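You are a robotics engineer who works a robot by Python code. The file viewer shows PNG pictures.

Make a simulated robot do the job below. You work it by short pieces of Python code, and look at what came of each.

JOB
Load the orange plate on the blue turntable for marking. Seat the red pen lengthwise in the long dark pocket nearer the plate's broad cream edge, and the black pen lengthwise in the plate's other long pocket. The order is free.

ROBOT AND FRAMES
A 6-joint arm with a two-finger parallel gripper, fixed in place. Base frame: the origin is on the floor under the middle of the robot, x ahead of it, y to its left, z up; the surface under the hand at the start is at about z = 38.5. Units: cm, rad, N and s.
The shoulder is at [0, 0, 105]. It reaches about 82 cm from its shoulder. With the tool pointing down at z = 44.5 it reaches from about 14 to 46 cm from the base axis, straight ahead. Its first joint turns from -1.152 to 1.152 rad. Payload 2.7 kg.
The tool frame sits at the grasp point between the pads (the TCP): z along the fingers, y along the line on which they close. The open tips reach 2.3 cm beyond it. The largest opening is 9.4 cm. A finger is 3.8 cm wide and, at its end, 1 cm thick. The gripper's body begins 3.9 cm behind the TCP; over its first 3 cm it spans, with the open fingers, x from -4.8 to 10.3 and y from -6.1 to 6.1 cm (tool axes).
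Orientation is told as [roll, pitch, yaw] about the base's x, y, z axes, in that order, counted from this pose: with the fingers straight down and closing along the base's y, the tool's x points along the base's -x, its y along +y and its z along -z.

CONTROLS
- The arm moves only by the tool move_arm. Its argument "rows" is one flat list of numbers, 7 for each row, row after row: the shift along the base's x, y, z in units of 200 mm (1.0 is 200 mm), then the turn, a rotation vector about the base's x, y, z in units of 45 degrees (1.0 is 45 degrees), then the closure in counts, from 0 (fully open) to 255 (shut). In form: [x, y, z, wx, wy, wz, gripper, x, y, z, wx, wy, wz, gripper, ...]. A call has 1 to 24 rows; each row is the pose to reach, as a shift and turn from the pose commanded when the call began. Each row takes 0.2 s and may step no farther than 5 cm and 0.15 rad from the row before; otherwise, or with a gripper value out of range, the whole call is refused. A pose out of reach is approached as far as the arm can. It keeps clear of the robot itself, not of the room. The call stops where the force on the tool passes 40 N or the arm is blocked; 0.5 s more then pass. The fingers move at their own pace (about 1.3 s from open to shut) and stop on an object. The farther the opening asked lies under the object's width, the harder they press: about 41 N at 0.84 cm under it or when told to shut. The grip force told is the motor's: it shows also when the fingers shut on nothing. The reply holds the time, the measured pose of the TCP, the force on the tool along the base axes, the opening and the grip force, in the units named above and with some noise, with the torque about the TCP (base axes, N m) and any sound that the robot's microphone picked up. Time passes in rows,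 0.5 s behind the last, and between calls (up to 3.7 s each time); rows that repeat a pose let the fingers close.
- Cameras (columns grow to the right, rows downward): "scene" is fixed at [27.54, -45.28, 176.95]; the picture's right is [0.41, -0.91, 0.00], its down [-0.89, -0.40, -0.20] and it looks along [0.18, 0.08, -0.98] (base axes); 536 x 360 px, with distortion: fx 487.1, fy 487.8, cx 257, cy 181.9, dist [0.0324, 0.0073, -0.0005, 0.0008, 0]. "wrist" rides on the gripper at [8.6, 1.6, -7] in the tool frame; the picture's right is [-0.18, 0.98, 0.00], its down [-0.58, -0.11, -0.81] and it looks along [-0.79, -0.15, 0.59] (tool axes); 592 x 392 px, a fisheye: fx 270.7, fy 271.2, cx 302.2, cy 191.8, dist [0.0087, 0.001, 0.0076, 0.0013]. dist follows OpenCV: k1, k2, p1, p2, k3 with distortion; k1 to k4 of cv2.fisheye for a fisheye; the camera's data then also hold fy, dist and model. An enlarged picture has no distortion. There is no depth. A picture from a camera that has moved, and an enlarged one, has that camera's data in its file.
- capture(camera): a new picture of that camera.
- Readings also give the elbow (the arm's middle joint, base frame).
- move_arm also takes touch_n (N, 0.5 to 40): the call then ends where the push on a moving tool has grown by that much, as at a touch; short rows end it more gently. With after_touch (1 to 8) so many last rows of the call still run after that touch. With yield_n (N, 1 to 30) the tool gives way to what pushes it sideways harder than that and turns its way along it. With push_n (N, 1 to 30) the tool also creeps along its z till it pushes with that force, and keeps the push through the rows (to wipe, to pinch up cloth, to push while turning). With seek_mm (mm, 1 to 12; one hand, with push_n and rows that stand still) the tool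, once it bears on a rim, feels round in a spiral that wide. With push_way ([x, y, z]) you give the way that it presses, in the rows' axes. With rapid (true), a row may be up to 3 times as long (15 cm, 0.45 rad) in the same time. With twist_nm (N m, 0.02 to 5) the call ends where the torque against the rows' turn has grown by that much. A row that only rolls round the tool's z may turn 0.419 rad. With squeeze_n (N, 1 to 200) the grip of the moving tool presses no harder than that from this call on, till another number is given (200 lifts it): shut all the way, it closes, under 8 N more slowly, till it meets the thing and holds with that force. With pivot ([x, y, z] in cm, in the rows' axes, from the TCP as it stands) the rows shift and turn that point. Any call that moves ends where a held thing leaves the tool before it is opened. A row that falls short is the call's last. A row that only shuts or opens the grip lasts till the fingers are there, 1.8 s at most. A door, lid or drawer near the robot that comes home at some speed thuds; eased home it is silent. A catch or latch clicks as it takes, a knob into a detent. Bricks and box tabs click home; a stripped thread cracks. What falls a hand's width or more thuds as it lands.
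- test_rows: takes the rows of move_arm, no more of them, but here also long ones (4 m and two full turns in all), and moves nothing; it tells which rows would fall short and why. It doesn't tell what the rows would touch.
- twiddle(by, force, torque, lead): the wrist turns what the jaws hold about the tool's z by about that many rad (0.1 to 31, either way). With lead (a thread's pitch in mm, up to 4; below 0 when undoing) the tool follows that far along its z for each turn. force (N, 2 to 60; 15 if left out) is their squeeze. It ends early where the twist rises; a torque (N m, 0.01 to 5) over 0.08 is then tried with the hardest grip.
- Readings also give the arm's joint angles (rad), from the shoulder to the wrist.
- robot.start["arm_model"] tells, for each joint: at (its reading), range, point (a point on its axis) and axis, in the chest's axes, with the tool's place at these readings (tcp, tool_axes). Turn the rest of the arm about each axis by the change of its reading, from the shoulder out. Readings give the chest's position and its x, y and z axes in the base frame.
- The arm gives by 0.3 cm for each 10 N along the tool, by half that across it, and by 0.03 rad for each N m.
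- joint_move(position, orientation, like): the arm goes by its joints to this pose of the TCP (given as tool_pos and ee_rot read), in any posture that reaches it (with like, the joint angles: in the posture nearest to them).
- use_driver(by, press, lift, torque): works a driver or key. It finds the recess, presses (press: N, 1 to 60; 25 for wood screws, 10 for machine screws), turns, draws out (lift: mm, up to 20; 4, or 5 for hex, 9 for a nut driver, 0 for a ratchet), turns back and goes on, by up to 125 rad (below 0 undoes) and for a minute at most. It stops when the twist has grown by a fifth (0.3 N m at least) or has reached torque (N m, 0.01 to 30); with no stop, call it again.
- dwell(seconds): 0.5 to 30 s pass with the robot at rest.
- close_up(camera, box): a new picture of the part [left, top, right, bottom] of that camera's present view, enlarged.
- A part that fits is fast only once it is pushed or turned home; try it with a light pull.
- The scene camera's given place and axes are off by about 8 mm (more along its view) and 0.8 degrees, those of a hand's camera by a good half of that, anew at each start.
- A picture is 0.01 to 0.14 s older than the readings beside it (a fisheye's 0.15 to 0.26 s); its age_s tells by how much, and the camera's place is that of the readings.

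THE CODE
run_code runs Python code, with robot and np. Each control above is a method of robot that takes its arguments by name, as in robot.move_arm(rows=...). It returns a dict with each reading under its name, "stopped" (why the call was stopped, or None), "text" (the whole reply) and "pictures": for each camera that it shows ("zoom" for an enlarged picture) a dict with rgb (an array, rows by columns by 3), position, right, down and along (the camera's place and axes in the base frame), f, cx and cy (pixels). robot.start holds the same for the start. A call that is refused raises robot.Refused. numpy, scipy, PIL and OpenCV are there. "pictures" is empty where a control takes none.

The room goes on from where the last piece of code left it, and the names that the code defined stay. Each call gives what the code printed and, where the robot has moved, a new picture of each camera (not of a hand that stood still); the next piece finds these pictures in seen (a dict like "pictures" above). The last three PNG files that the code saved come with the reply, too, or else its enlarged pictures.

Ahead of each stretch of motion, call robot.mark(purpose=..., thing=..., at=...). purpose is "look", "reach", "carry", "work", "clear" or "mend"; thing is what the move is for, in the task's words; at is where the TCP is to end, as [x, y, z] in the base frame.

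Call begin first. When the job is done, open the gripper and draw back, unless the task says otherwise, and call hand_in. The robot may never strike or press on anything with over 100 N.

Request:
begin()

```text
The code runs in /workdir/runs/start0.
time_s: 0.0
tool_pos: [44.49, -12.18, 108.4]
ee_rot: [0.0, -0.003, 0.0]
contact_force: [0.2, 0.0, -0.5]
ft_torque: [-0.03, 0.02, -0.02]
gripper_width: 9.42
finger_force: 0.1
joint angles: [0.161, 0.387, 0.0, 1.52, 0.0, 1.23, -0.162]
elbow: [14.48, -2.45, 133.67]
chest position: [0.03, -0.1, 104.96]
chest axes: [[1.0, -0.0002, 0.0], [0.0002, 1.0, 0.0], [0.0, 0.0, 1.0]]
at 0 s; pictures: scene, wrist
```

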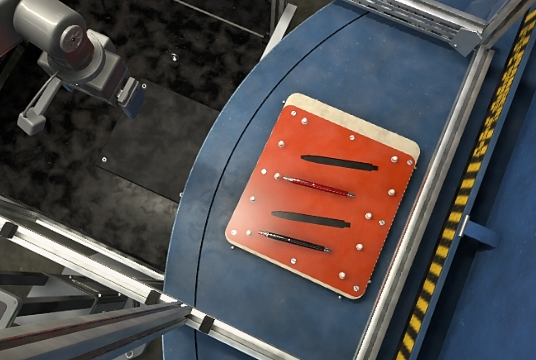

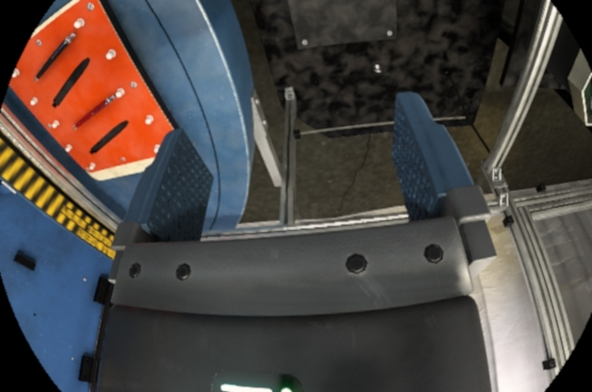

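```python
print(robot.start.keys())
print(robot.start['arm_model'])
for k,v in robot.start['pictures'].items():
    print(k,{a:b for a,b in v.items() if a!='rgb'})
z1=robot.close_up(camera='scene',box=[215,85,435,305])
print(z1['text'])
print({a:b for a,b in z1['pictures']['zoom'].items() if a!='rgb'}, z1['pictures']['zoom']['rgb'].shape)
z2=robot.close_up(camera='scene',box=[270,135,390,215])
z3=robot.close_up(camera='scene',box=[245,190,365,270])
```

```text
dict_keys(['stopped', 'text', 'time_s', 'tool_pos', 'ee_rot', 'contact_force', 'ft_torque', 'gripper_width', 'finger_force', 'joint angles', 'elbow', 'chest position', 'chest axes', 'pictures', 'arm_model'])
{'at': [0.16074, 0.38676, 0.0, 1.52088, 0.00035, 1.23063, -0.16162], 'range': [[-1.11701, 1.11701], [-1.46608, 2.05949], [0.0, 0.0], [0.03491, 2.56563], [-2.86234, 2.86234], [-2.00713, 2.00713], [-3.00197, 3.00197]], 'point': [[0.0, 0.0, -11.7], [0.0, 0.0, 0.0], [3.57, -0.58, 8.89], [14.49, -2.35, 28.57], [24.95, -4.05, 27.85], [44.45, -12.13, 20.66], [44.47, -12.13, 14.16]], 'axis': [[0.0, 0.0, -1.0], [0.16, 0.9871, 0.0], [0.0, 0.0, 0.0], [0.16, 0.9871, 0.0], [0.9317, -0.151, -0.3305], [0.1601, 0.9871, 0.0003], [0.0034, -0.0003, -1.0]], 'slides': [False, False, False, False, False, False, False], 'tcp': [44.51, -12.14, 3.46], 'tool_axes': [[-1.0, -0.0007, -0.0034], [-0.0007, 1.0, -0.0003], [0.0034, -0.0003, -1.0]]}
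scene {'position': array([ 27.54, -45.28, 176.95]), 'right': array([ 0.4127, -0.9109,  0.    ]), 'down': array([-0.8929, -0.4046, -0.1974]), 'along': array([ 0.1798,  0.0814, -0.9803]), 'f': 487.1, 'cx': 257.0, 'cy': 181.9, 'fy': 487.8, 'dist': array([ 0.0324,  0.0073, -0.0005,  0.0008,  0.    ]), 'model': 'radial', 'age_s': 0.025}
wrist {'position': array([ 35.9 , -10.51, 115.31]), 'right': array([ 0.1831,  0.9831, -0.0014]), 'down': array([ 0.579 , -0.1067,  0.8083]), 'along': array([ 0.7945, -0.1489, -0.5887]), 'f': 270.7, 'cx': 302.2, 'cy': 191.8, 'fy': 271.2, 'dist': array([0.0087, 0.001 , 0.0076, 0.0013]), 'model': 'fisheye', 'age_s': 0.175}
1.63 times; it has an f, cx and cy of its own
{'position': array([ 27.54, -45.28, 176.95]), 'right': array([ 0.4127, -0.9109,  0.    ]), 'down': array([-0.8929, -0.4046, -0.1974]), 'along': array([ 0.1798,  0.0814, -0.9803]), 'f': 793.5, 'cx': 157.9, 'cy': 157.3, 'age_s': 0.025} (357, 536, 3)
at 0 s; pictures: 002_zoom.png, 003_zoom.png, 004_zoom.png
```

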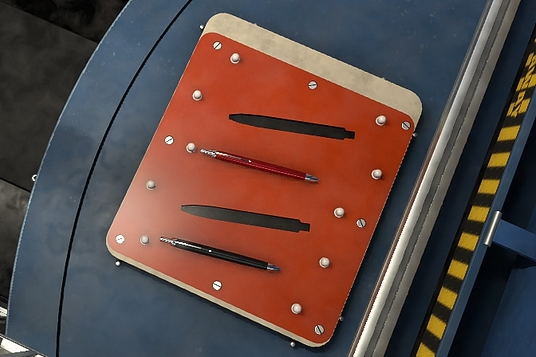

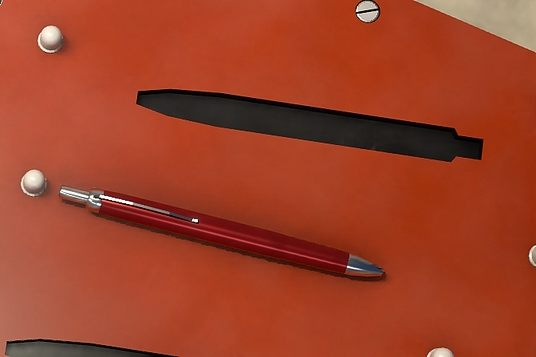

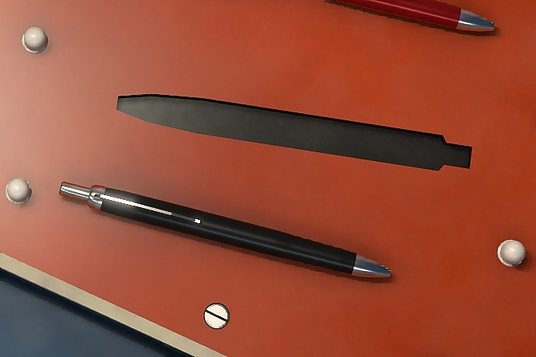

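```python
from PIL import Image
import cv2
w1=robot.close_up(camera='wrist',box=[0,0,200,200])
print(w1['text'])
print({a:b for a,b in w1['pictures']['zoom'].items() if a!='rgb'}, w1['pictures']['zoom']['rgb'].shape)
w2=robot.close_up(camera='wrist',box=[60,70,160,170])
print({a:b for a,b in w2['pictures']['zoom'].items() if a!='rgb'}, w2['pictures']['zoom']['rgb'].shape)
w3=robot.close_up(camera='wrist',box=[15,15,115,115])
print({a:b for a,b in w3['pictures']['zoom'].items() if a!='rgb'}, w3['pictures']['zoom']['rgb'].shape)
```

```text
1.00 times; it has an f, cx and cy of its own
{'position': array([ 35.9 , -10.51, 115.31]), 'right': array([ 0.1831,  0.9831, -0.0014]), 'down': array([ 0.579 , -0.1067,  0.8083]), 'along': array([ 0.7945, -0.1489, -0.5887]), 'f': 269.6, 'cx': 577.9, 'cy': 577.9, 'age_s': 0.175} (592, 592, 3)
{'position': array([ 35.9 , -10.51, 115.31]), 'right': array([ 0.1831,  0.9831, -0.0014]), 'down': array([ 0.579 , -0.1067,  0.8083]), 'along': array([ 0.7945, -0.1489, -0.5887]), 'f': 774.1, 'cx': 1040.0, 'cy': 591.1, 'age_s': 0.175} (592, 592, 3)
{'position': array([ 35.9 , -10.51, 115.31]), 'right': array([ 0.1831,  0.9831, -0.0014]), 'down': array([ 0.579 , -0.1067,  0.8083]), 'along': array([ 0.7945, -0.1489, -0.5887]), 'f': 329.4, 'cx': 706.3, 'cy': 706.3, 'age_s': 0.175} (592, 592, 3)
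at 0 s; pictures: 005_zoom.png, 006_zoom.png, 007_zoom.png
```

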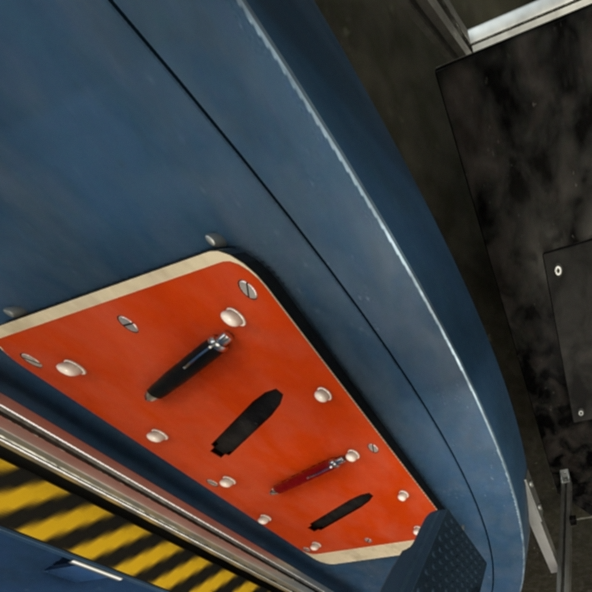

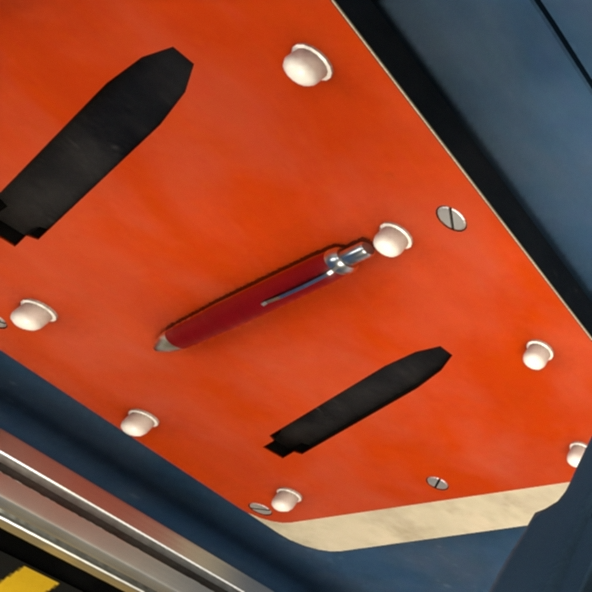

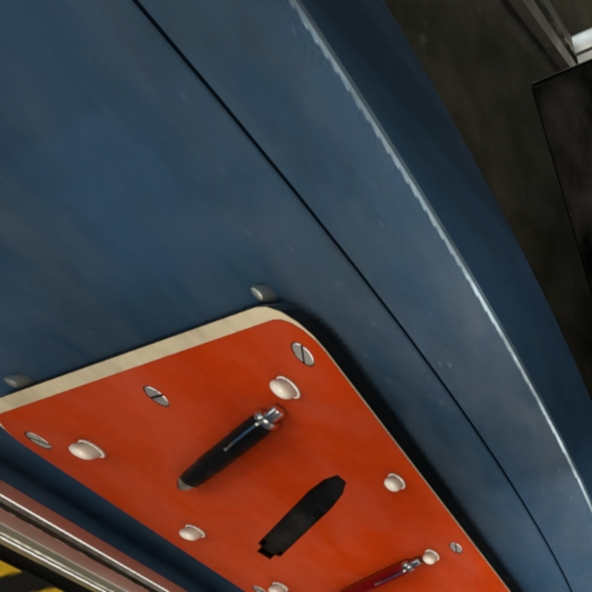

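```python
def ray(p,u,v):
    if p.get('model')=='fisheye':
        K=np.array([[p['f'],0,p['cx']],[0,p['fy'],p['cy']],[0,0,1]])
        x,y=cv2.fisheye.undistortPoints(np.array([[[u,v]]],float),K,np.array(p['dist']))[0,0]
    elif p.get('model')=='radial':
        K=np.array([[p['f'],0,p['cx']],[0,p['fy'],p['cy']],[0,0,1]])
        x,y=cv2.undistortPoints(np.array([[[u,v]]],float),K,np.array(p['dist']))[0,0]
    else:
        x=(u-p['cx'])/p['f'];y=(v-p['cy'])/p['f']
    d=np.array(p['right'])*x+np.array(p['down'])*y+np.array(p['along'])
    return np.array(p['position'],float),d/np.linalg.norm(d)
def tri(rs):
    A=np.zeros((3,3));b=np.zeros(3)
    for o,d in rs:
        M=np.eye(3)-np.outer(d,d);A+=M;b+=M@o
    X=np.linalg.solve(A,b)
    return X,[np.linalg.norm(np.cross(X-o,d)) for o,d in rs]
def onz(p,u,v,z):
    o,d=ray(p,u,v);return o+d*(z-o[2])/d[2]
np.set_printoptions(precision=3,suppress=True)
Z1=z1['pictures']['zoom'];Z2=z2['pictures']['zoom'];Z3=z3['pictures']['zoom']
W1=w1['pictures']['zoom'];W2=w2['pictures']['zoom'];W3=w3['pictures']['zoom']
pairs=[((120,239),W3,(303,354)),((217,286),W3,(156.5,396)),((319,329),W3,(38,440)),((169,140),W2,(451.5,218)),((361,223),W1,(212,483)),((312.5,85),W2,(437,483)),((406,125),W2,(260,508.5))]
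for a,W,b in pairs:
    print(tri([ray(Z1,*a),ray(W,*b)]))
```

```text
(array([ 34.367, -37.555,  83.526]), [np.float64(0.46571195938854154), np.float64(0.465711959388525)])
(array([ 34.086, -50.125,  83.635]), [np.float64(0.4895001063598935), np.float64(0.4895001063598882)])
(array([ 34.353, -62.712,  83.811]), [np.float64(0.40532709286797913), np.float64(0.40532709286798646)])
(array([ 47.577, -37.793,  83.749]), [np.float64(0.4545782421329117), np.float64(0.4545782421329049)])
(array([ 47.753, -62.536,  83.9  ]), [np.float64(0.460007713982593), np.float64(0.4600077139825983)])
(array([ 61.018, -50.865,  83.879]), [np.float64(0.4437013178506509), np.float64(0.44370131785062256)])
(array([ 61.005, -63.077,  83.882]), [np.float64(0.41673911258081187), np.float64(0.41673911258081486)])
at 0 s; pictures: none, as the robot has not moved
```

```python
zp=83.8
def seg(P,a,b,z,name):
    A=onz(P,*a,z);B=onz(P,*b,z);d=B-A
    print(name,A,B,'mid',(A+B)/2,'len %.2f'%np.linalg.norm(d),'ang %.2f'%np.degrees(np.arctan2(d[1],d[0])))
    return A,B
rp=seg(Z2,(60,193),(385,273),zp+.55,'red pen btn->tip')
rk=seg(Z2,(482,149.5),(137,98),zp,'red pocket btn->tip')
bp=seg(Z3,(60,188),(391,273),zp+.55,'black pen')
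bk=seg(Z3,(471,157.5),(117,103),zp,'black pocket')
seg(Z2,(300,107),(296,139),zp,'pocket w')
seg(Z2,(250,226),(244,250),zp+.5,'pen w')
for u,v in [(235,58),(197,95),(191,147),(151,185),(145,239),(381,120),(376,174),(339,212),(324,262),(296,308)]:
    print(onz(Z1,u,v,zp+.5))
for name,box in [('a',[278,165,322,195]),('b',[318,178,362,208]),('c',[254,220,298,250])]:
    robot.close_up(camera='scene',box=box)
```

```text
red pen btn->tip [ 47.29  -41.946  84.35 ] [ 49.849 -56.133  84.35 ] mid [ 48.57 -49.04  84.35] len 14.42 ang -79.78
red pocket btn->tip [ 56.834 -58.007  83.8  ] [ 52.725 -43.294  83.8  ] mid [ 54.779 -50.651  83.8  ] len 15.28 ang 105.60
black pen [ 35.792 -41.841  84.35 ] [ 38.286 -56.018  84.35 ] mid [ 37.039 -48.93   84.35 ] len 14.39 ang -80.02
black pocket [ 44.293 -57.315  83.8  ] [ 40.183 -42.549  83.8  ] mid [ 42.238 -49.932  83.8  ] len 15.33 ang 105.55
pocket w [ 55.313 -49.997  83.8  ] [ 53.903 -50.392  83.8  ] mid [ 54.608 -50.194  83.8  ] len 1.46 ang -164.37
pen w [ 49.362 -50.033  84.3  ] [ 48.28  -50.206  84.3  ] mid [ 48.821 -50.119  84.3  ] len 1.10 ang -170.91
[ 59.694 -41.06   84.3  ]
[ 53.491 -38.723  84.3  ]
[ 47.307 -40.67   84.3  ]
[ 41.152 -38.223  84.3  ]
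[ 35.054 -40.229  84.3  ]
[ 59.772 -60.135  84.3  ]
[ 53.369 -61.984  84.3  ]
[ 47.343 -59.671  84.3  ]
[ 41.2   -60.255  84.3  ]
[ 35.009 -59.296  84.3  ]
at 0 s; pictures: 008_zoom.png, 009_zoom.png, 010_zoom.png
```

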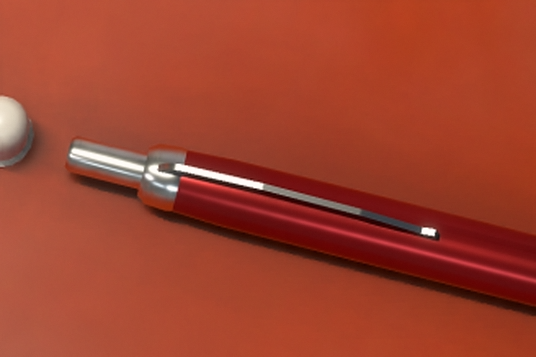

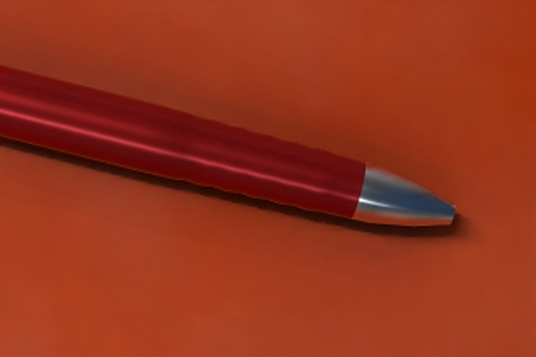

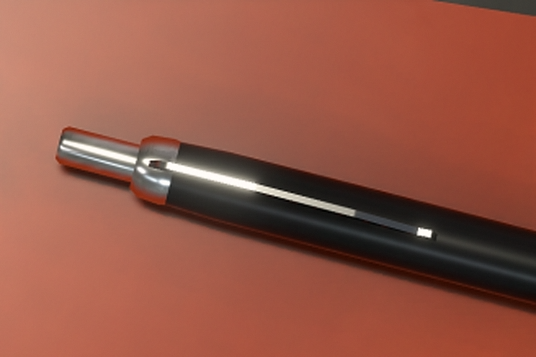

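```python
def proj(p,X):
    X=np.asarray(X,float)-np.array(p['position'])
    x=X@np.array(p['right']);y=X@np.array(p['down']);z=X@np.array(p['along'])
    if p.get('model')=='fisheye':
        r=np.hypot(x,y);th=np.arctan2(r,z);k=p['dist']
        td=th*(1+k[0]*th**2+k[1]*th**4+k[2]*th**6+k[3]*th**8)
        return np.stack([p['cx']+p['f']*td*x/r,p['cy']+p['fy']*td*y/r],-1)
    return np.stack([p['cx']+p['f']*x/z,p['cy']+p.get('fy',p['f'])*y/z],-1)
S0=robot.start['pictures']['scene']
def strip(pics,mid,u,z,L=9,Wd=1.6,res=0.015):
    u=np.array([u[0],u[1],0.]);u/=np.linalg.norm(u);n=np.array([u[1],-u[0],0])
    s=np.arange(-L,L,res);t=np.arange(-Wd,Wd,res)
    X=np.array([mid[0],mid[1],z])+s[None,:,None]*u+t[:,None,None]*n
    acc=np.zeros(X.shape);w=np.zeros(X.shape[:2])
    for p in pics:
        uv=proj(p,X).astype(np.float32);h,wd=p['rgb'].shape[:2]
        m=(uv[...,0]>1)&(uv[...,0]<wd-2)&(uv[...,1]>1)&(uv[...,1]<h-2)
        im=cv2.remap(np.ascontiguousarray(p['rgb']),uv[...,0],uv[...,1],cv2.INTER_CUBIC)
        acc+=im*m[...,None];w+=m
    return (acc/np.maximum(w,1)[...,None]).astype(np.uint8)
def scene_tiles(A,B,n=3):
    out=[]
    for f in np.linspace(.15,.85,n):
        c=proj(S0,A+(B-A)*f)
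        out.append(robot.close_up(camera='scene',box=[int(c[0]-30),int(c[1]-20),int(c[0]-30)+60,int(c[1]-20)+40])['pictures']['zoom'])
    return out
T={};ims=[]
for nm,(A,B) in dict(rp=rp,rk=rk,bp=bp,bk=bk).items():
    T[nm]=scene_tiles(A,B)
    ims.append(strip(T[nm],(A+B)/2,B-A,A[2]))
Image.fromarray(np.vstack(ims)).save('strips.png')
```

```text
at 0 s; pictures: strips.png
```

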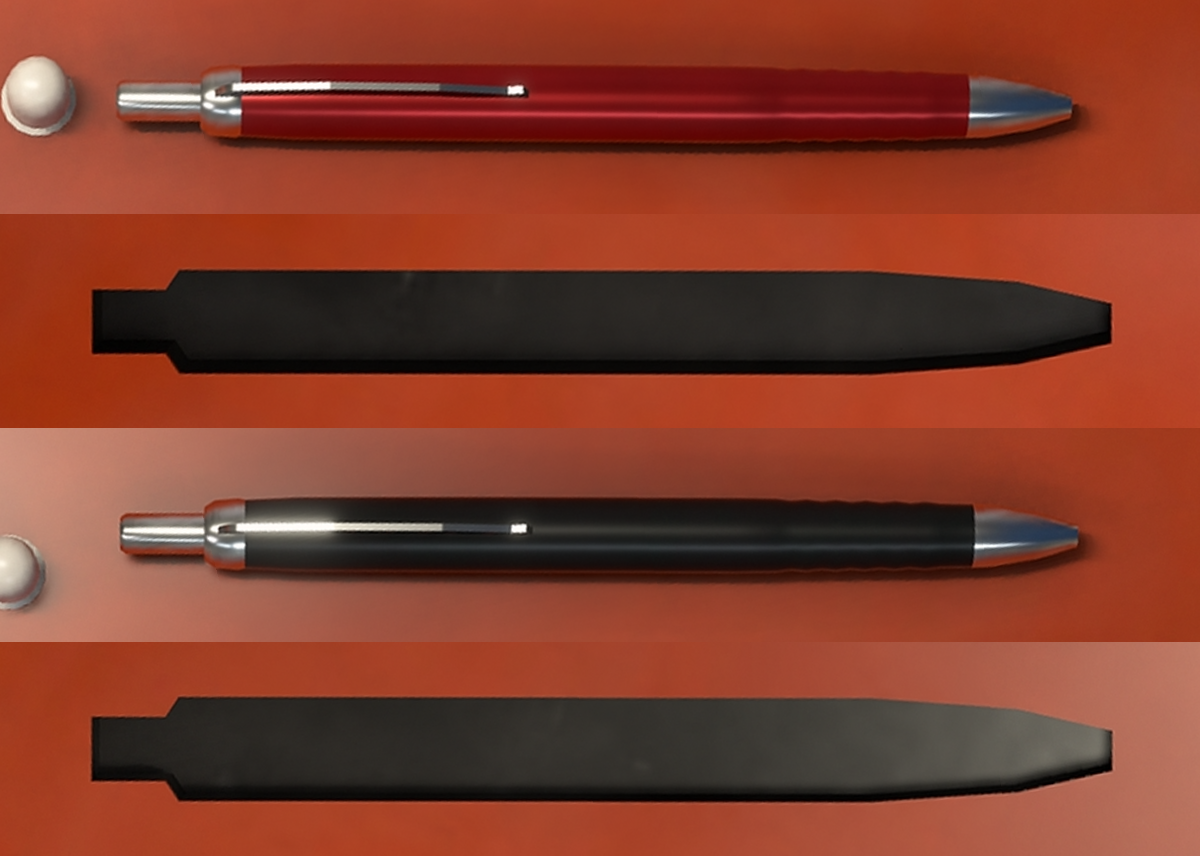

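```python
Image.fromarray(S0['rgb']).resize((1608,1080),Image.LANCZOS).save('s_big.png')
a=robot.close_up(camera='scene',box=[0,180,270,360]);A1=a['pictures']['zoom']
Image.fromarray(A1['rgb']).resize((1072,714),Image.LANCZOS).save('s_post.png')
W0=robot.start['pictures']['wrist']
Image.fromarray(W0['rgb']).resize((1480,980),Image.LANCZOS).save('w_big.png')
```

```text
at 0 s; pictures: s_big.png, s_post.png, w_big.png
```

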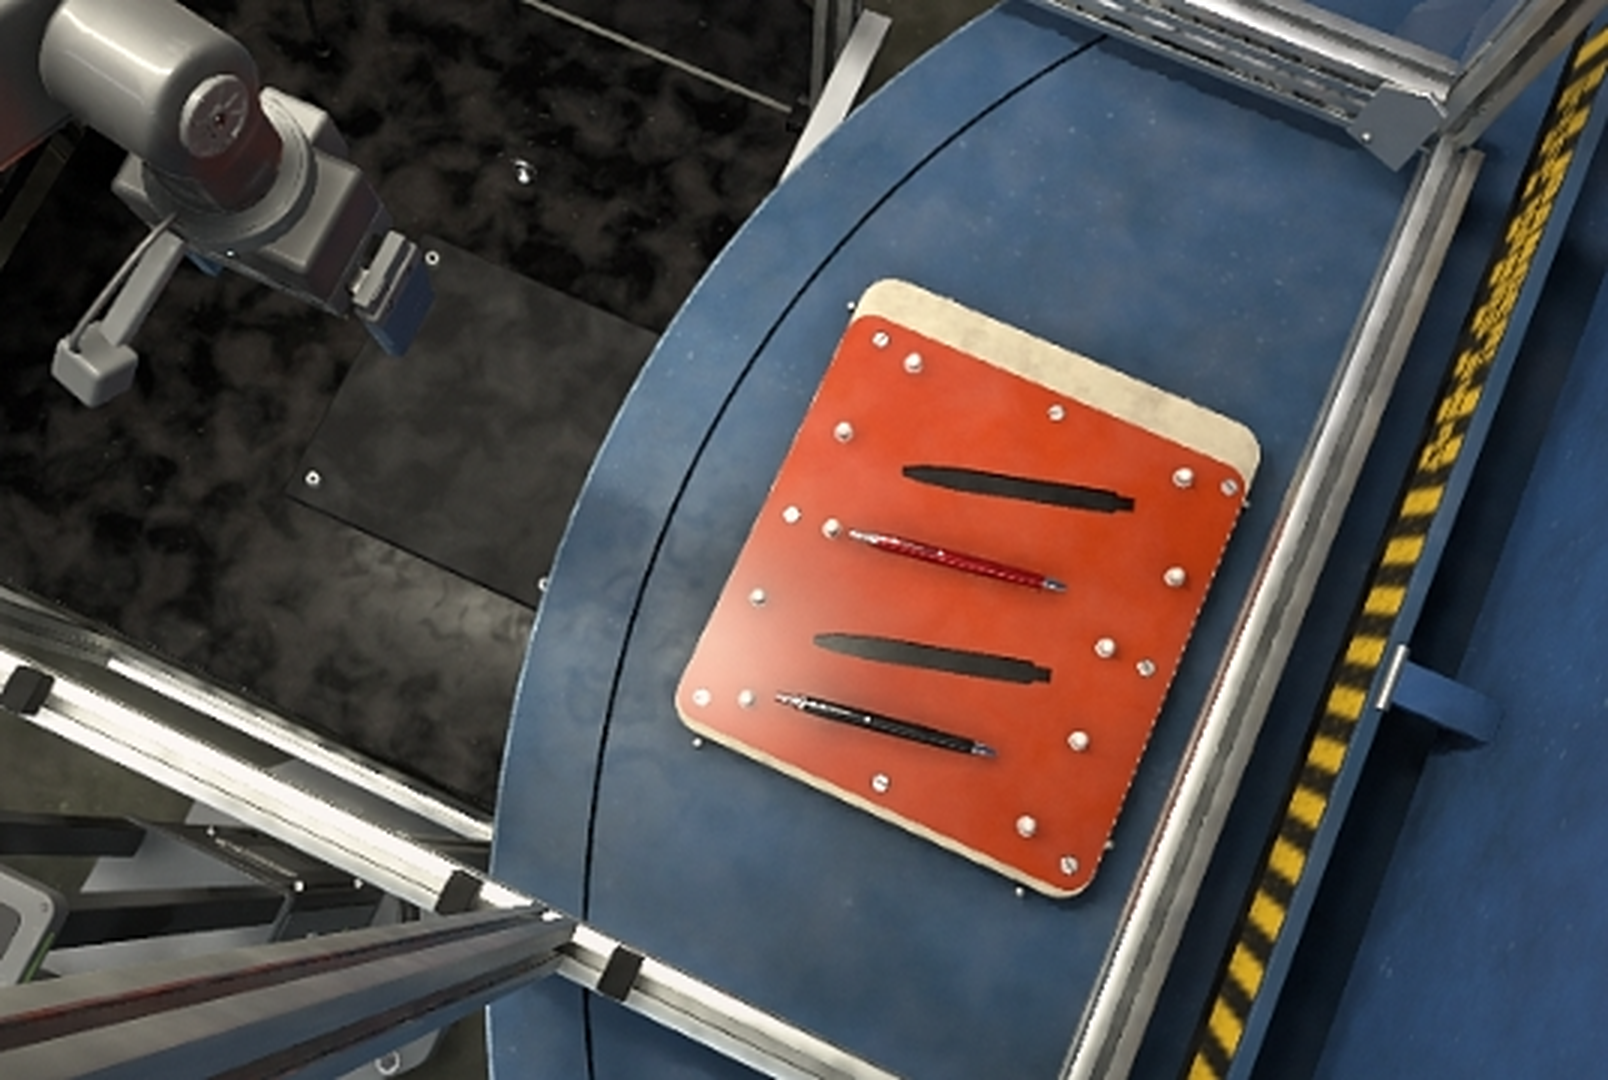

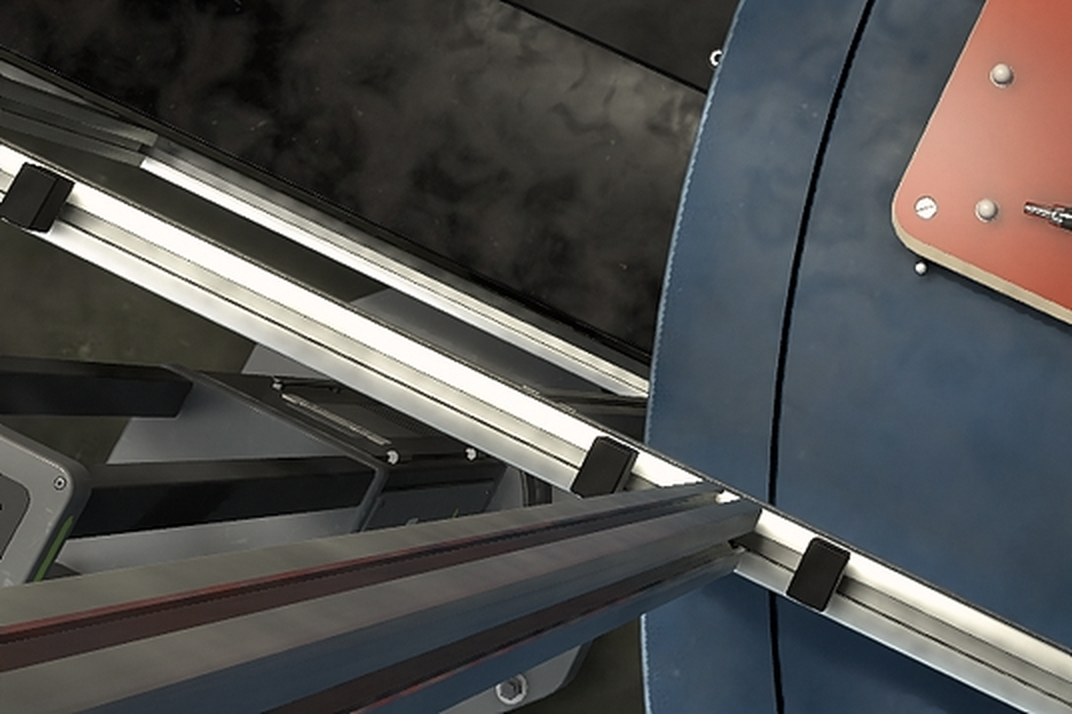

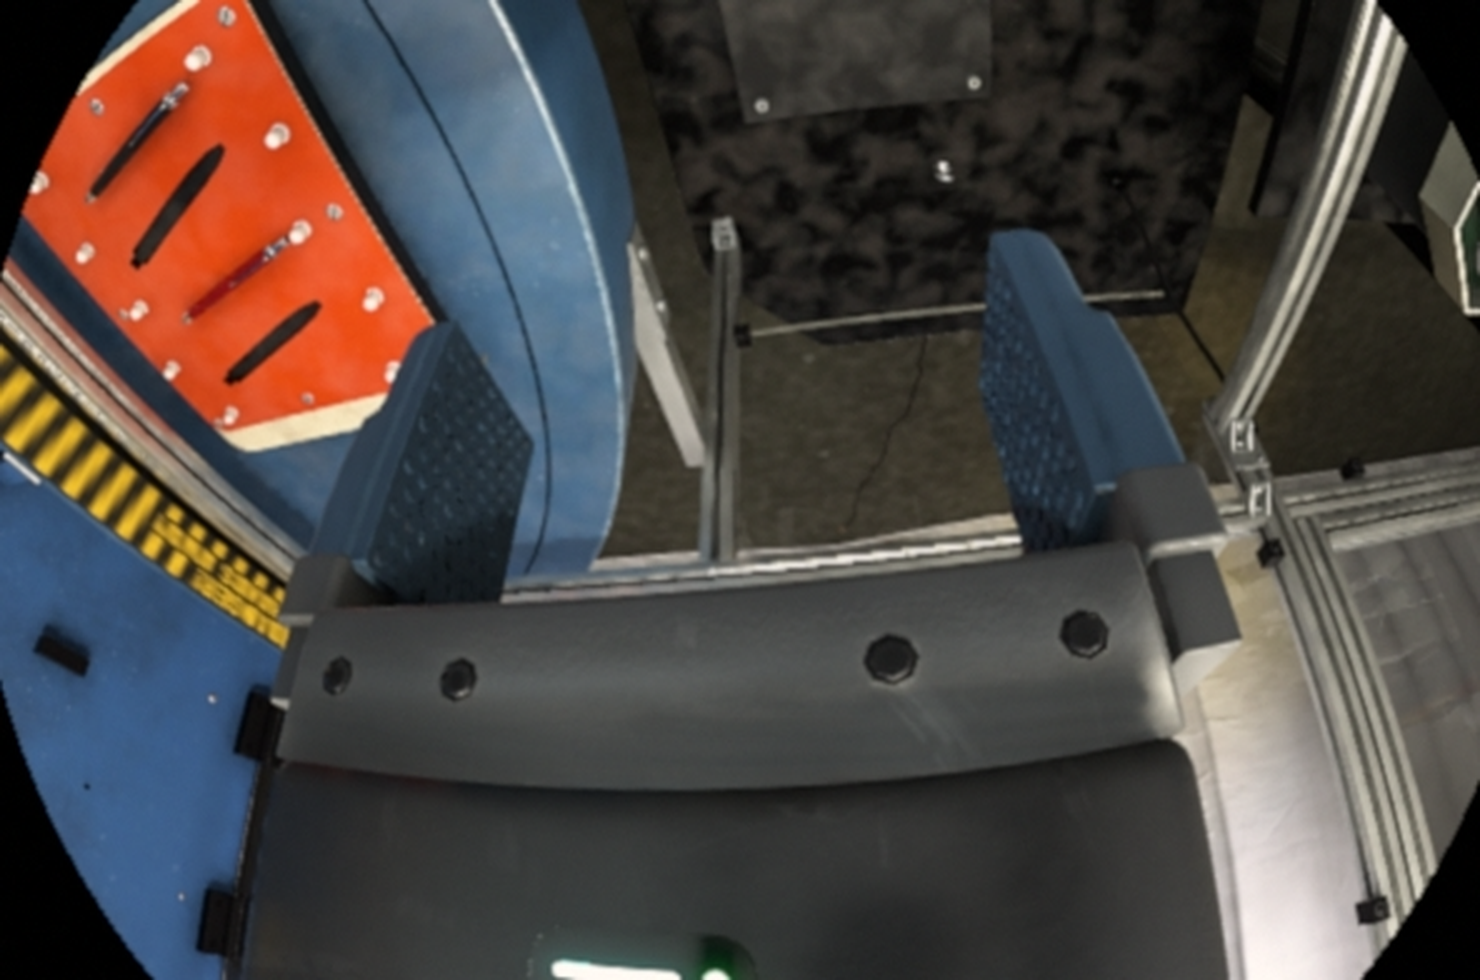

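```python
from scipy.spatial.transform import Rotation as Rot
from scipy.optimize import least_squares
AM=robot.start['arm_model'];CH=np.array([0.03,-0.1,104.96])
q0=np.array(AM['at']);PT=np.array(AM['point']);AX=np.array(AM['axis']);RG=np.array(AM['range'])
TA=np.array(AM['tool_axes'])
R0=np.diag([-1.,1,-1])
def Rof(e): return Rot.from_euler('xyz',e).as_matrix()@R0
def eul(R): return Rot.from_matrix(R@R0.T).as_euler('xyz')
print(Rof(robot.start['ee_rot']),TA.T)
def fk(q,allp=False):
    R=np.eye(3);t=np.zeros(3);pts=[]
    for i in range(7):
        pts.append(R@PT[i]+t+CH)
        if i==2: continue
        Ri=Rot.from_rotvec(AX[i]/np.linalg.norm(AX[i])*(q[i]-q0[i])).as_matrix()
        t=t+R@(PT[i]-Ri@PT[i]);R=R@Ri
    p=R@np.array(AM['tcp'])+t+CH
    return (p,R@TA.T,pts) if allp else (p,R@TA.T)
IDX=[0,1,3,4,5,6]
def ik(p,R,qs):
    def full(x):
        q=np.zeros(7);q[IDX]=x;return q
    def f(x):
        P,Q=fk(full(x));return np.r_[P-p,30*Rot.from_matrix(Q@R.T).as_rotvec()]
    x0=np.clip(np.array(qs)[IDX],RG[IDX,0]+1e-4,RG[IDX,1]-1e-4)
    s=least_squares(f,x0,bounds=(RG[IDX,0],RG[IDX,1]))
    return full(s.x),np.linalg.norm(s.fun)
for z in [84,89,95,105]:
    print(z,[onz(A1,u/2,v/2,z)[:2] for u,v in [(705,481),(760,507),(735,568),(0,140),(1072,650),(1072,712)]])
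for z in [83,86,90,100]:
    print('far rail',z,[onz(S0,u/3,v/3,z)[:2] for u,v in [(1060,1078),(1115,1078),(1425,150),(1480,160),(1190,1078),(1580,40)]])
# finger corners in the tool frame
p0=np.array(robot.start['tool_pos']);Rs=Rof(robot.start['ee_rot'])
for (u,v),y in [((990,235),4.71),((980,385),4.71),((455,322),-4.71),((533,440),-4.71),((1095,495),4.71),((365,565),-4.71),((1025,550),4.71),((500,598),-4.71)]:
    o,d=ray(W0,u/2.5-.3,v/2.5-.3);o=Rs.T@(o-p0);d=Rs.T@d
    print(o+d*(y-o[1])/d[1])
```

```text
[[-1.     0.     0.003]
 [ 0.     1.     0.   ]
 [-0.003  0.    -1.   ]] [[-1.    -0.001  0.003]
 [-0.001  1.    -0.   ]
 [-0.003 -0.    -1.   ]]
84 [array([ 18.11 , -33.555]), array([ 18.11 , -36.396]), array([ 15.18 , -36.537]), array([18.432,  4.381]), array([ 18.29 , -52.158]), array([ 15.829, -53.257])]
89 [array([ 18.617, -34.186]), array([ 18.617, -36.874]), array([ 15.845, -37.007]), array([18.922,  1.71 ]), array([ 18.788, -51.788]), array([ 16.459, -52.828])]
95 [array([ 19.226, -34.943]), array([ 19.226, -37.447]), array([ 16.643, -37.572]), array([19.51 , -1.496]), array([ 19.385, -51.344]), array([ 17.215, -52.313])]
105 [array([ 20.24 , -36.204]), array([ 20.24 , -38.403]), array([ 17.973, -38.512]), array([20.49 , -6.839]), array([ 20.38 , -50.604]), array([ 18.475, -51.455])]
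far rail 83 [array([ 21.99 , -67.076]), array([ 23.381, -70.102]), array([ 88.463, -66.929]), array([ 89.264, -70.566]), array([ 25.278, -74.217]), array([100.396, -73.797])]
far rail 86 [array([ 22.167, -66.38 ]), array([ 23.514, -69.309]), array([ 86.518, -66.238]), array([ 87.293, -69.759]), array([ 25.35 , -73.293]), array([ 98.07 , -72.887])]
far rail 90 [array([ 22.403, -65.452]), array([ 23.691, -68.252]), array([ 83.924, -65.316]), array([ 84.665, -68.682]), array([ 25.446, -72.061]), array([ 94.968, -71.673])]
far rail 100 [array([ 22.994, -63.132]), array([ 24.133, -65.61 ]), array([ 77.439, -63.012]), array([ 78.095, -65.991]), array([ 25.687, -68.981]), array([ 87.213, -68.637])]
[1.263 4.71  3.574]
[-2.798  4.71   3.538]
[ 2.649 -4.71   1.537]
[-0.677 -4.71   1.59 ]
[ 1.411  4.71  -2.41 ]
[ 2.595 -4.71  -3.172]
[-2.656  4.71  -0.871]
[-0.79  -4.71  -1.932]
at 0 s; pictures: none, as the robot has not moved
```

```python
def Rt(yaw,lean=0,roll=0):
    # lean>0: wrist leans to the camera side (+x tool); degrees
    return (Rot.from_euler('z',yaw,degrees=True)*Rot.from_euler('x',roll,degrees=True)*Rot.from_euler('y',-lean,degrees=True)).as_matrix()@R0
def tcp_for(c,R,lean):
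    # c: place of the finger ends' lowest line
    loc=np.array([1.8*np.sign(lean),0,2.3])
    return np.array(c)-R@loc
cur=dict(p=np.array([44.5,-12.2,108.4]),R=Rof([0,0,0]),q=q0.copy())
def row(p,R,g,base=None):
    b=base or cur
    return list((p-b['p'])/20)+list(Rot.from_matrix(R@b['R'].T).as_rotvec()/(np.pi/4))+[g]
def mu(s): return (s[0]+s[1])/2,(s[1]-s[0])/np.linalg.norm(s[1]-s[0])
def chk(name,m,u,s,yaw,lean,roll=0,test=True):
    R=Rt(yaw,lean,roll);c=m+s*u;c[2]=84.0
    p=tcp_for(c,R,lean)
    q,e=ik(p,R,[.8,1.3,0,.5,0,1.3,-np.radians(yaw)-.8])
    print(name,p,'q',q,'err %.2f'%e)
    if test: print('    ',robot.test_rows(rows=row(p,R,0))['text'])
chk('black pick',*mu(bp),2,100,0)
chk('black place',*mu(bk),2,-74.4,0)
chk('red pick vertical',*mu(rp),0,-80,0)
chk('red pick',*mu(rp),-1,-80,24)
m=np.array([37.1,-43.45,84]);u=np.array([np.cos(np.radians(75)),np.sin(np.radians(75)),0])
chk('red set',m,u,-1,75,24)
chk('red direct',*mu(rk),-1,105.6,24)
chk('red regrasp',m,u,2,75,-42)
chk('red place',*mu(rk),2,105.6,-42)
chk('red place',*mu(rk),2,105.6,-46)
```

```text
black pick [ 37.385 -50.899  86.3  ] q [ 0.86   1.3    0.     0.588  0.     1.253 -2.605] err 0.00
     every row is in reach
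black place [ 41.702 -48.005  86.3  ] q [0.778 1.336 0.    0.515 0.    1.29  0.52 ] err 0.00
     every row is in reach
red pick vertical [ 48.57 -49.04  86.3 ] q [ 0.713  1.505  0.     0.177 -0.007  1.395  0.684] err 3.92
     would fall short: row 1 (row 1: the arm is stretched; short by 6.9 cm and 0.227 rad; no clear posture reaches the last pose from here)
red pick [ 48.515 -48.754  86.833] q [ 0.651  1.306  0.     0.659 -0.361  0.894  0.933] err 0.00
     every row is in reach
red set [ 37.025 -43.731  86.833] q [ 0.887  1.225  0.     0.72   0.339  1.457 -2.279] err 0.00
     every row is in reach
red direct [ 54.858 -50.931  86.833] q [ 0.721  1.501  0.     0.144  0.214  1.608 -2.543] err 14.41
     would fall short: row 1 (row 1: the arm is stretched; short by 18.6 cm and 0.75 rad; no clear posture reaches the last pose from here)
red regrasp [ 37.67  -41.324  86.914] q [ 0.607  0.905  0.     1.662 -1.243  0.728 -0.878] err 0.00
     every row is in reach
red place [ 54.187 -48.531  86.914] q [ 0.578  1.36   0.     0.692 -0.803  0.661 -1.878] err 0.00
     every row is in reach
red place [ 54.133 -48.335  86.893] q [ 0.58   1.317  0.     0.824 -1.017  0.59  -1.664] err 0.00
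     every row is in reach
at 0 s; pictures: scene, wrist
```

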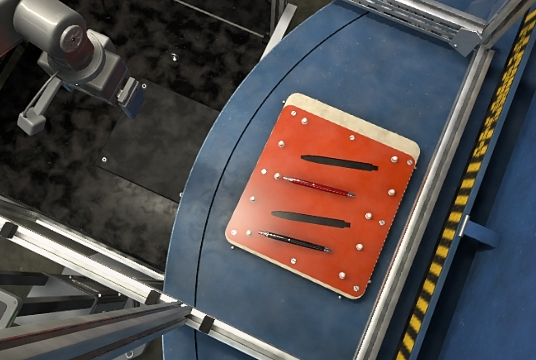

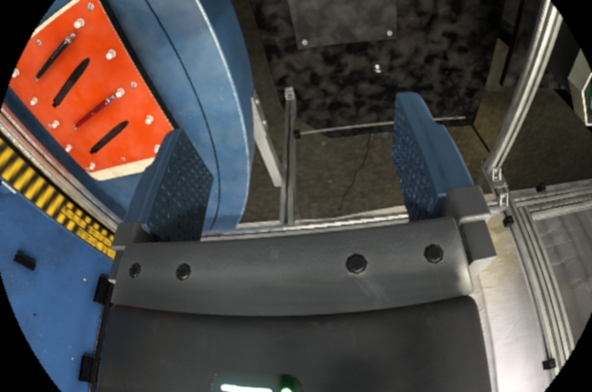

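```python
from scipy.spatial.transform import Slerp
from scipy.interpolate import PchipInterpolator
F0=[robot.close_up(camera='wrist',box=b)['pictures']['zoom'] for b in ([130,110,250,250],[370,70,490,230])]
cur['s']=np.array([44.5,-12.2,108.4,0,0,0.]);cur['g']=0
def cnt(w): return int(round(255*(1-w/9.42)))
LOG=[]
def plan(wps,step=3.5,rstep=0.125,nmin=3,ease=True):
    # wps: list of [x,y,z,yaw,lean,roll]; smooth path from the present command
    W=np.array([cur['s']]+[list(w) for w in wps],float)
    def dist(a,b): return max(np.linalg.norm(a[:3]-b[:3])/step,Rot.from_matrix(Rt(*a[3:])@Rt(*b[3:]).T).magnitude()/rstep,1e-6)
    t=np.r_[0,np.cumsum([dist(a,b) for a,b in zip(W[:-1],W[1:])])]
    f=PchipInterpolator(t,W);tt=np.linspace(0,t[-1],400);D=f(tt)
    L=np.r_[0,np.cumsum([dist(a,b) for a,b in zip(D[:-1],D[1:])])]
    n=max(nmin,int(np.ceil(L[-1]+(2 if ease else 0))))
    v=np.minimum(1,np.minimum(np.arange(1,n+1),np.arange(n,0,-1))/3) if ease else np.ones(n)
    return f(np.interp(np.cumsum(v)/v.sum()*L[-1],L,tt))
def send(P,g=None,**kw):
    g=cur['g'] if g is None else g
    G=[g]*len(P) if np.isscalar(g) else list(g)
    for i in range(0,len(P),24):
        rows=[]
        for s,gg in zip(P[i:i+24],G[i:i+24]): rows+=row(np.array(s[:3]),Rt(*s[3:]),int(gg))
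        r=robot.move_arm(rows=[float(x) for x in rows],**kw)
        s=np.array(P[i:i+24][-1],float)
        cur.update(s=s,p=s[:3].copy(),R=Rt(*s[3:]),g=G[i:i+24][-1],q=np.array(r['joint angles']))
        LOG.append(r)
        if r['stopped']: print('STOPPED',r['stopped']);break
    print({k:r[k] for k in ['time_s','tool_pos','ee_rot','contact_force','gripper_width','finger_force','joint angles']})
    print('cmd',cur['p'],eul(cur['R']))
    return r
def go(wps,g=None,step=3.5,rstep=0.125,nmin=3,**kw): return send(plan(wps,step,rstep,nmin),g,**kw)
robot.mark(purpose='reach',thing='black pen',at=[37.4,-50.9,86.4])
r=go([[39.6,-40,99.5,70,0,0]],g=cnt(3.2))
```

```text
{'time_s': 2.9, 'tool_pos': [39.58, -40.12, 99.8], 'ee_rot': [0.004, -0.005, 1.222], 'contact_force': [0.7, 0.3, 0.3], 'gripper_width': 3.26, 'finger_force': 0.0, 'joint angles': [0.705, 0.808, 0.0, 1.105, 0.003, 1.232, -1.927]}
cmd [ 39.6 -40.   99.5] [0.    0.    1.222]
at 3 s; pictures: scene, wrist, 034_zoom.png, 035_zoom.png
```

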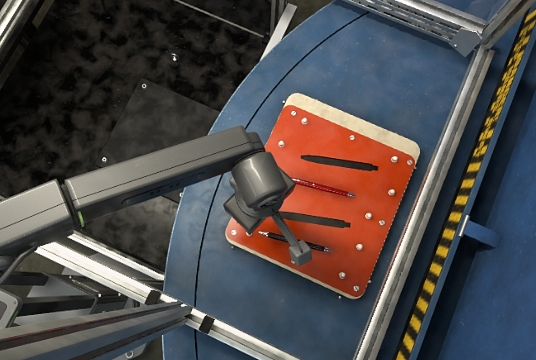

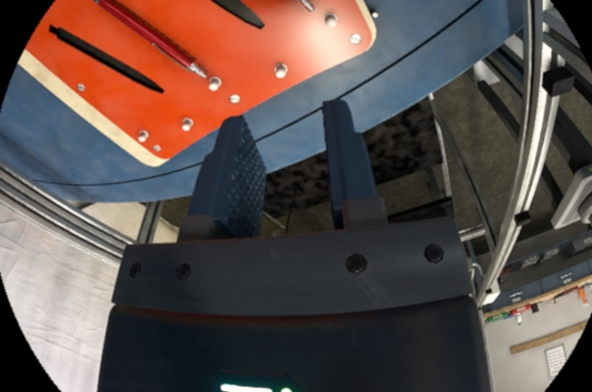

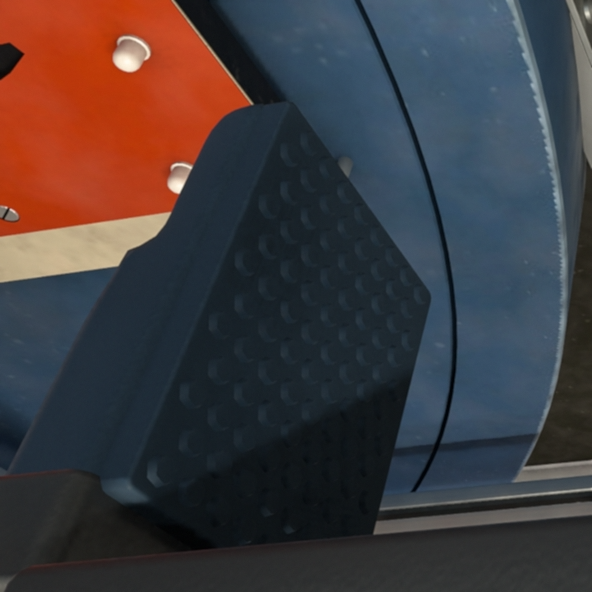

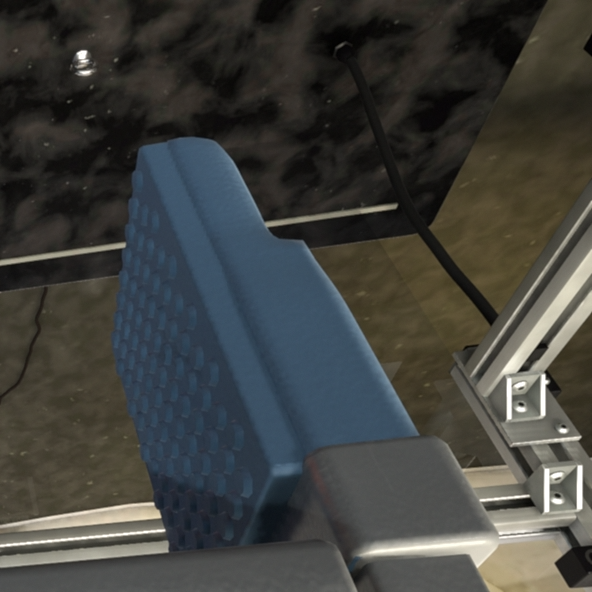

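```python
print(r['text'])
c=robot.capture(camera='wrist');print(c.keys(),c['text'])
V1=c['pictures']['wrist'];print({a:b for a,b in V1.items() if a!='rgb'})
print({a:b for a,b in seen['wrist'].items() if a!='rgb'})
print({a:b for a,b in r['pictures']['wrist'].items() if a!='rgb'} if r['pictures'] else None)
S1=robot.capture(camera='scene')['pictures']['scene']
Image.fromarray(V1['rgb']).resize((1776,1176),Image.LANCZOS).save('w_big.png')
im=cv2.resize(S1['rgb'],None,fx=3,fy=3,interpolation=cv2.INTER_CUBIC)
p,R,pts=fk(cur['q'],True);print(p,np.array(pts))
for X in pts[2:]+[p]:
    u,v=proj(S1,X)*3+1;cv2.circle(im,(int(u),int(v)),5,(0,255,0),-1)
Image.fromarray(im).save('s_big.png')
```

```text
time_s: 2.9
tool_pos: [39.58, -40.12, 99.8]
ee_rot: [0.004, -0.005, 1.222]
contact_force: [0.7, 0.3, 0.3]
ft_torque: [0.01, 0.02, 0.02]
gripper_width: 3.26
finger_force: 0.0
joint angles: [0.705, 0.808, 0.0, 1.105, 0.003, 1.232, -1.927]
elbow: [19.37, -16.3, 125.07]
joints allow a turn about the tool's z of: [4.887, -1.047]
chest position: [0.03, -0.1, 104.96]
chest axes: [[1.0, 0.0, 0.0], [0.0, 1.0, 0.0], [0.0, 0.0, 1.0]]
dict_keys(['stopped', 'text', 'taken', 'pictures']) taken
{'position': array([ 35.2 , -47.72, 106.61]), 'right': array([-0.861,  0.509,  0.003]), 'down': array([0.301, 0.505, 0.809]), 'along': array([ 0.41 ,  0.697, -0.588]), 'f': 270.7, 'cx': 302.2, 'cy': 191.8, 'fy': 271.2, 'dist': array([0.009, 0.001, 0.008, 0.001]), 'model': 'fisheye', 'age_s': 0.191}
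{'position': array([ 35.2 , -47.72, 106.61]), 'right': array([-0.861,  0.509,  0.003]), 'down': array([0.301, 0.505, 0.809]), 'along': array([ 0.41 ,  0.697, -0.588]), 'f': 270.7, 'cx': 302.2, 'cy': 191.8, 'fy': 271.2, 'dist': array([0.009, 0.001, 0.008, 0.001]), 'model': 'fisheye', 'age_s': 0.191}
None
[ 39.655 -40.124  99.741] [[  0.03   -0.1    93.26 ]
 [  0.03   -0.1   104.96 ]
 [  5.312  -4.595 111.594]
 [ 19.13  -16.352 125.03 ]
 [ 27.195 -23.219 124.253]
 [ 39.661 -40.201 116.941]
 [ 39.655 -40.17  110.441]]
at 3 s; pictures: w_big.png, s_big.png
```

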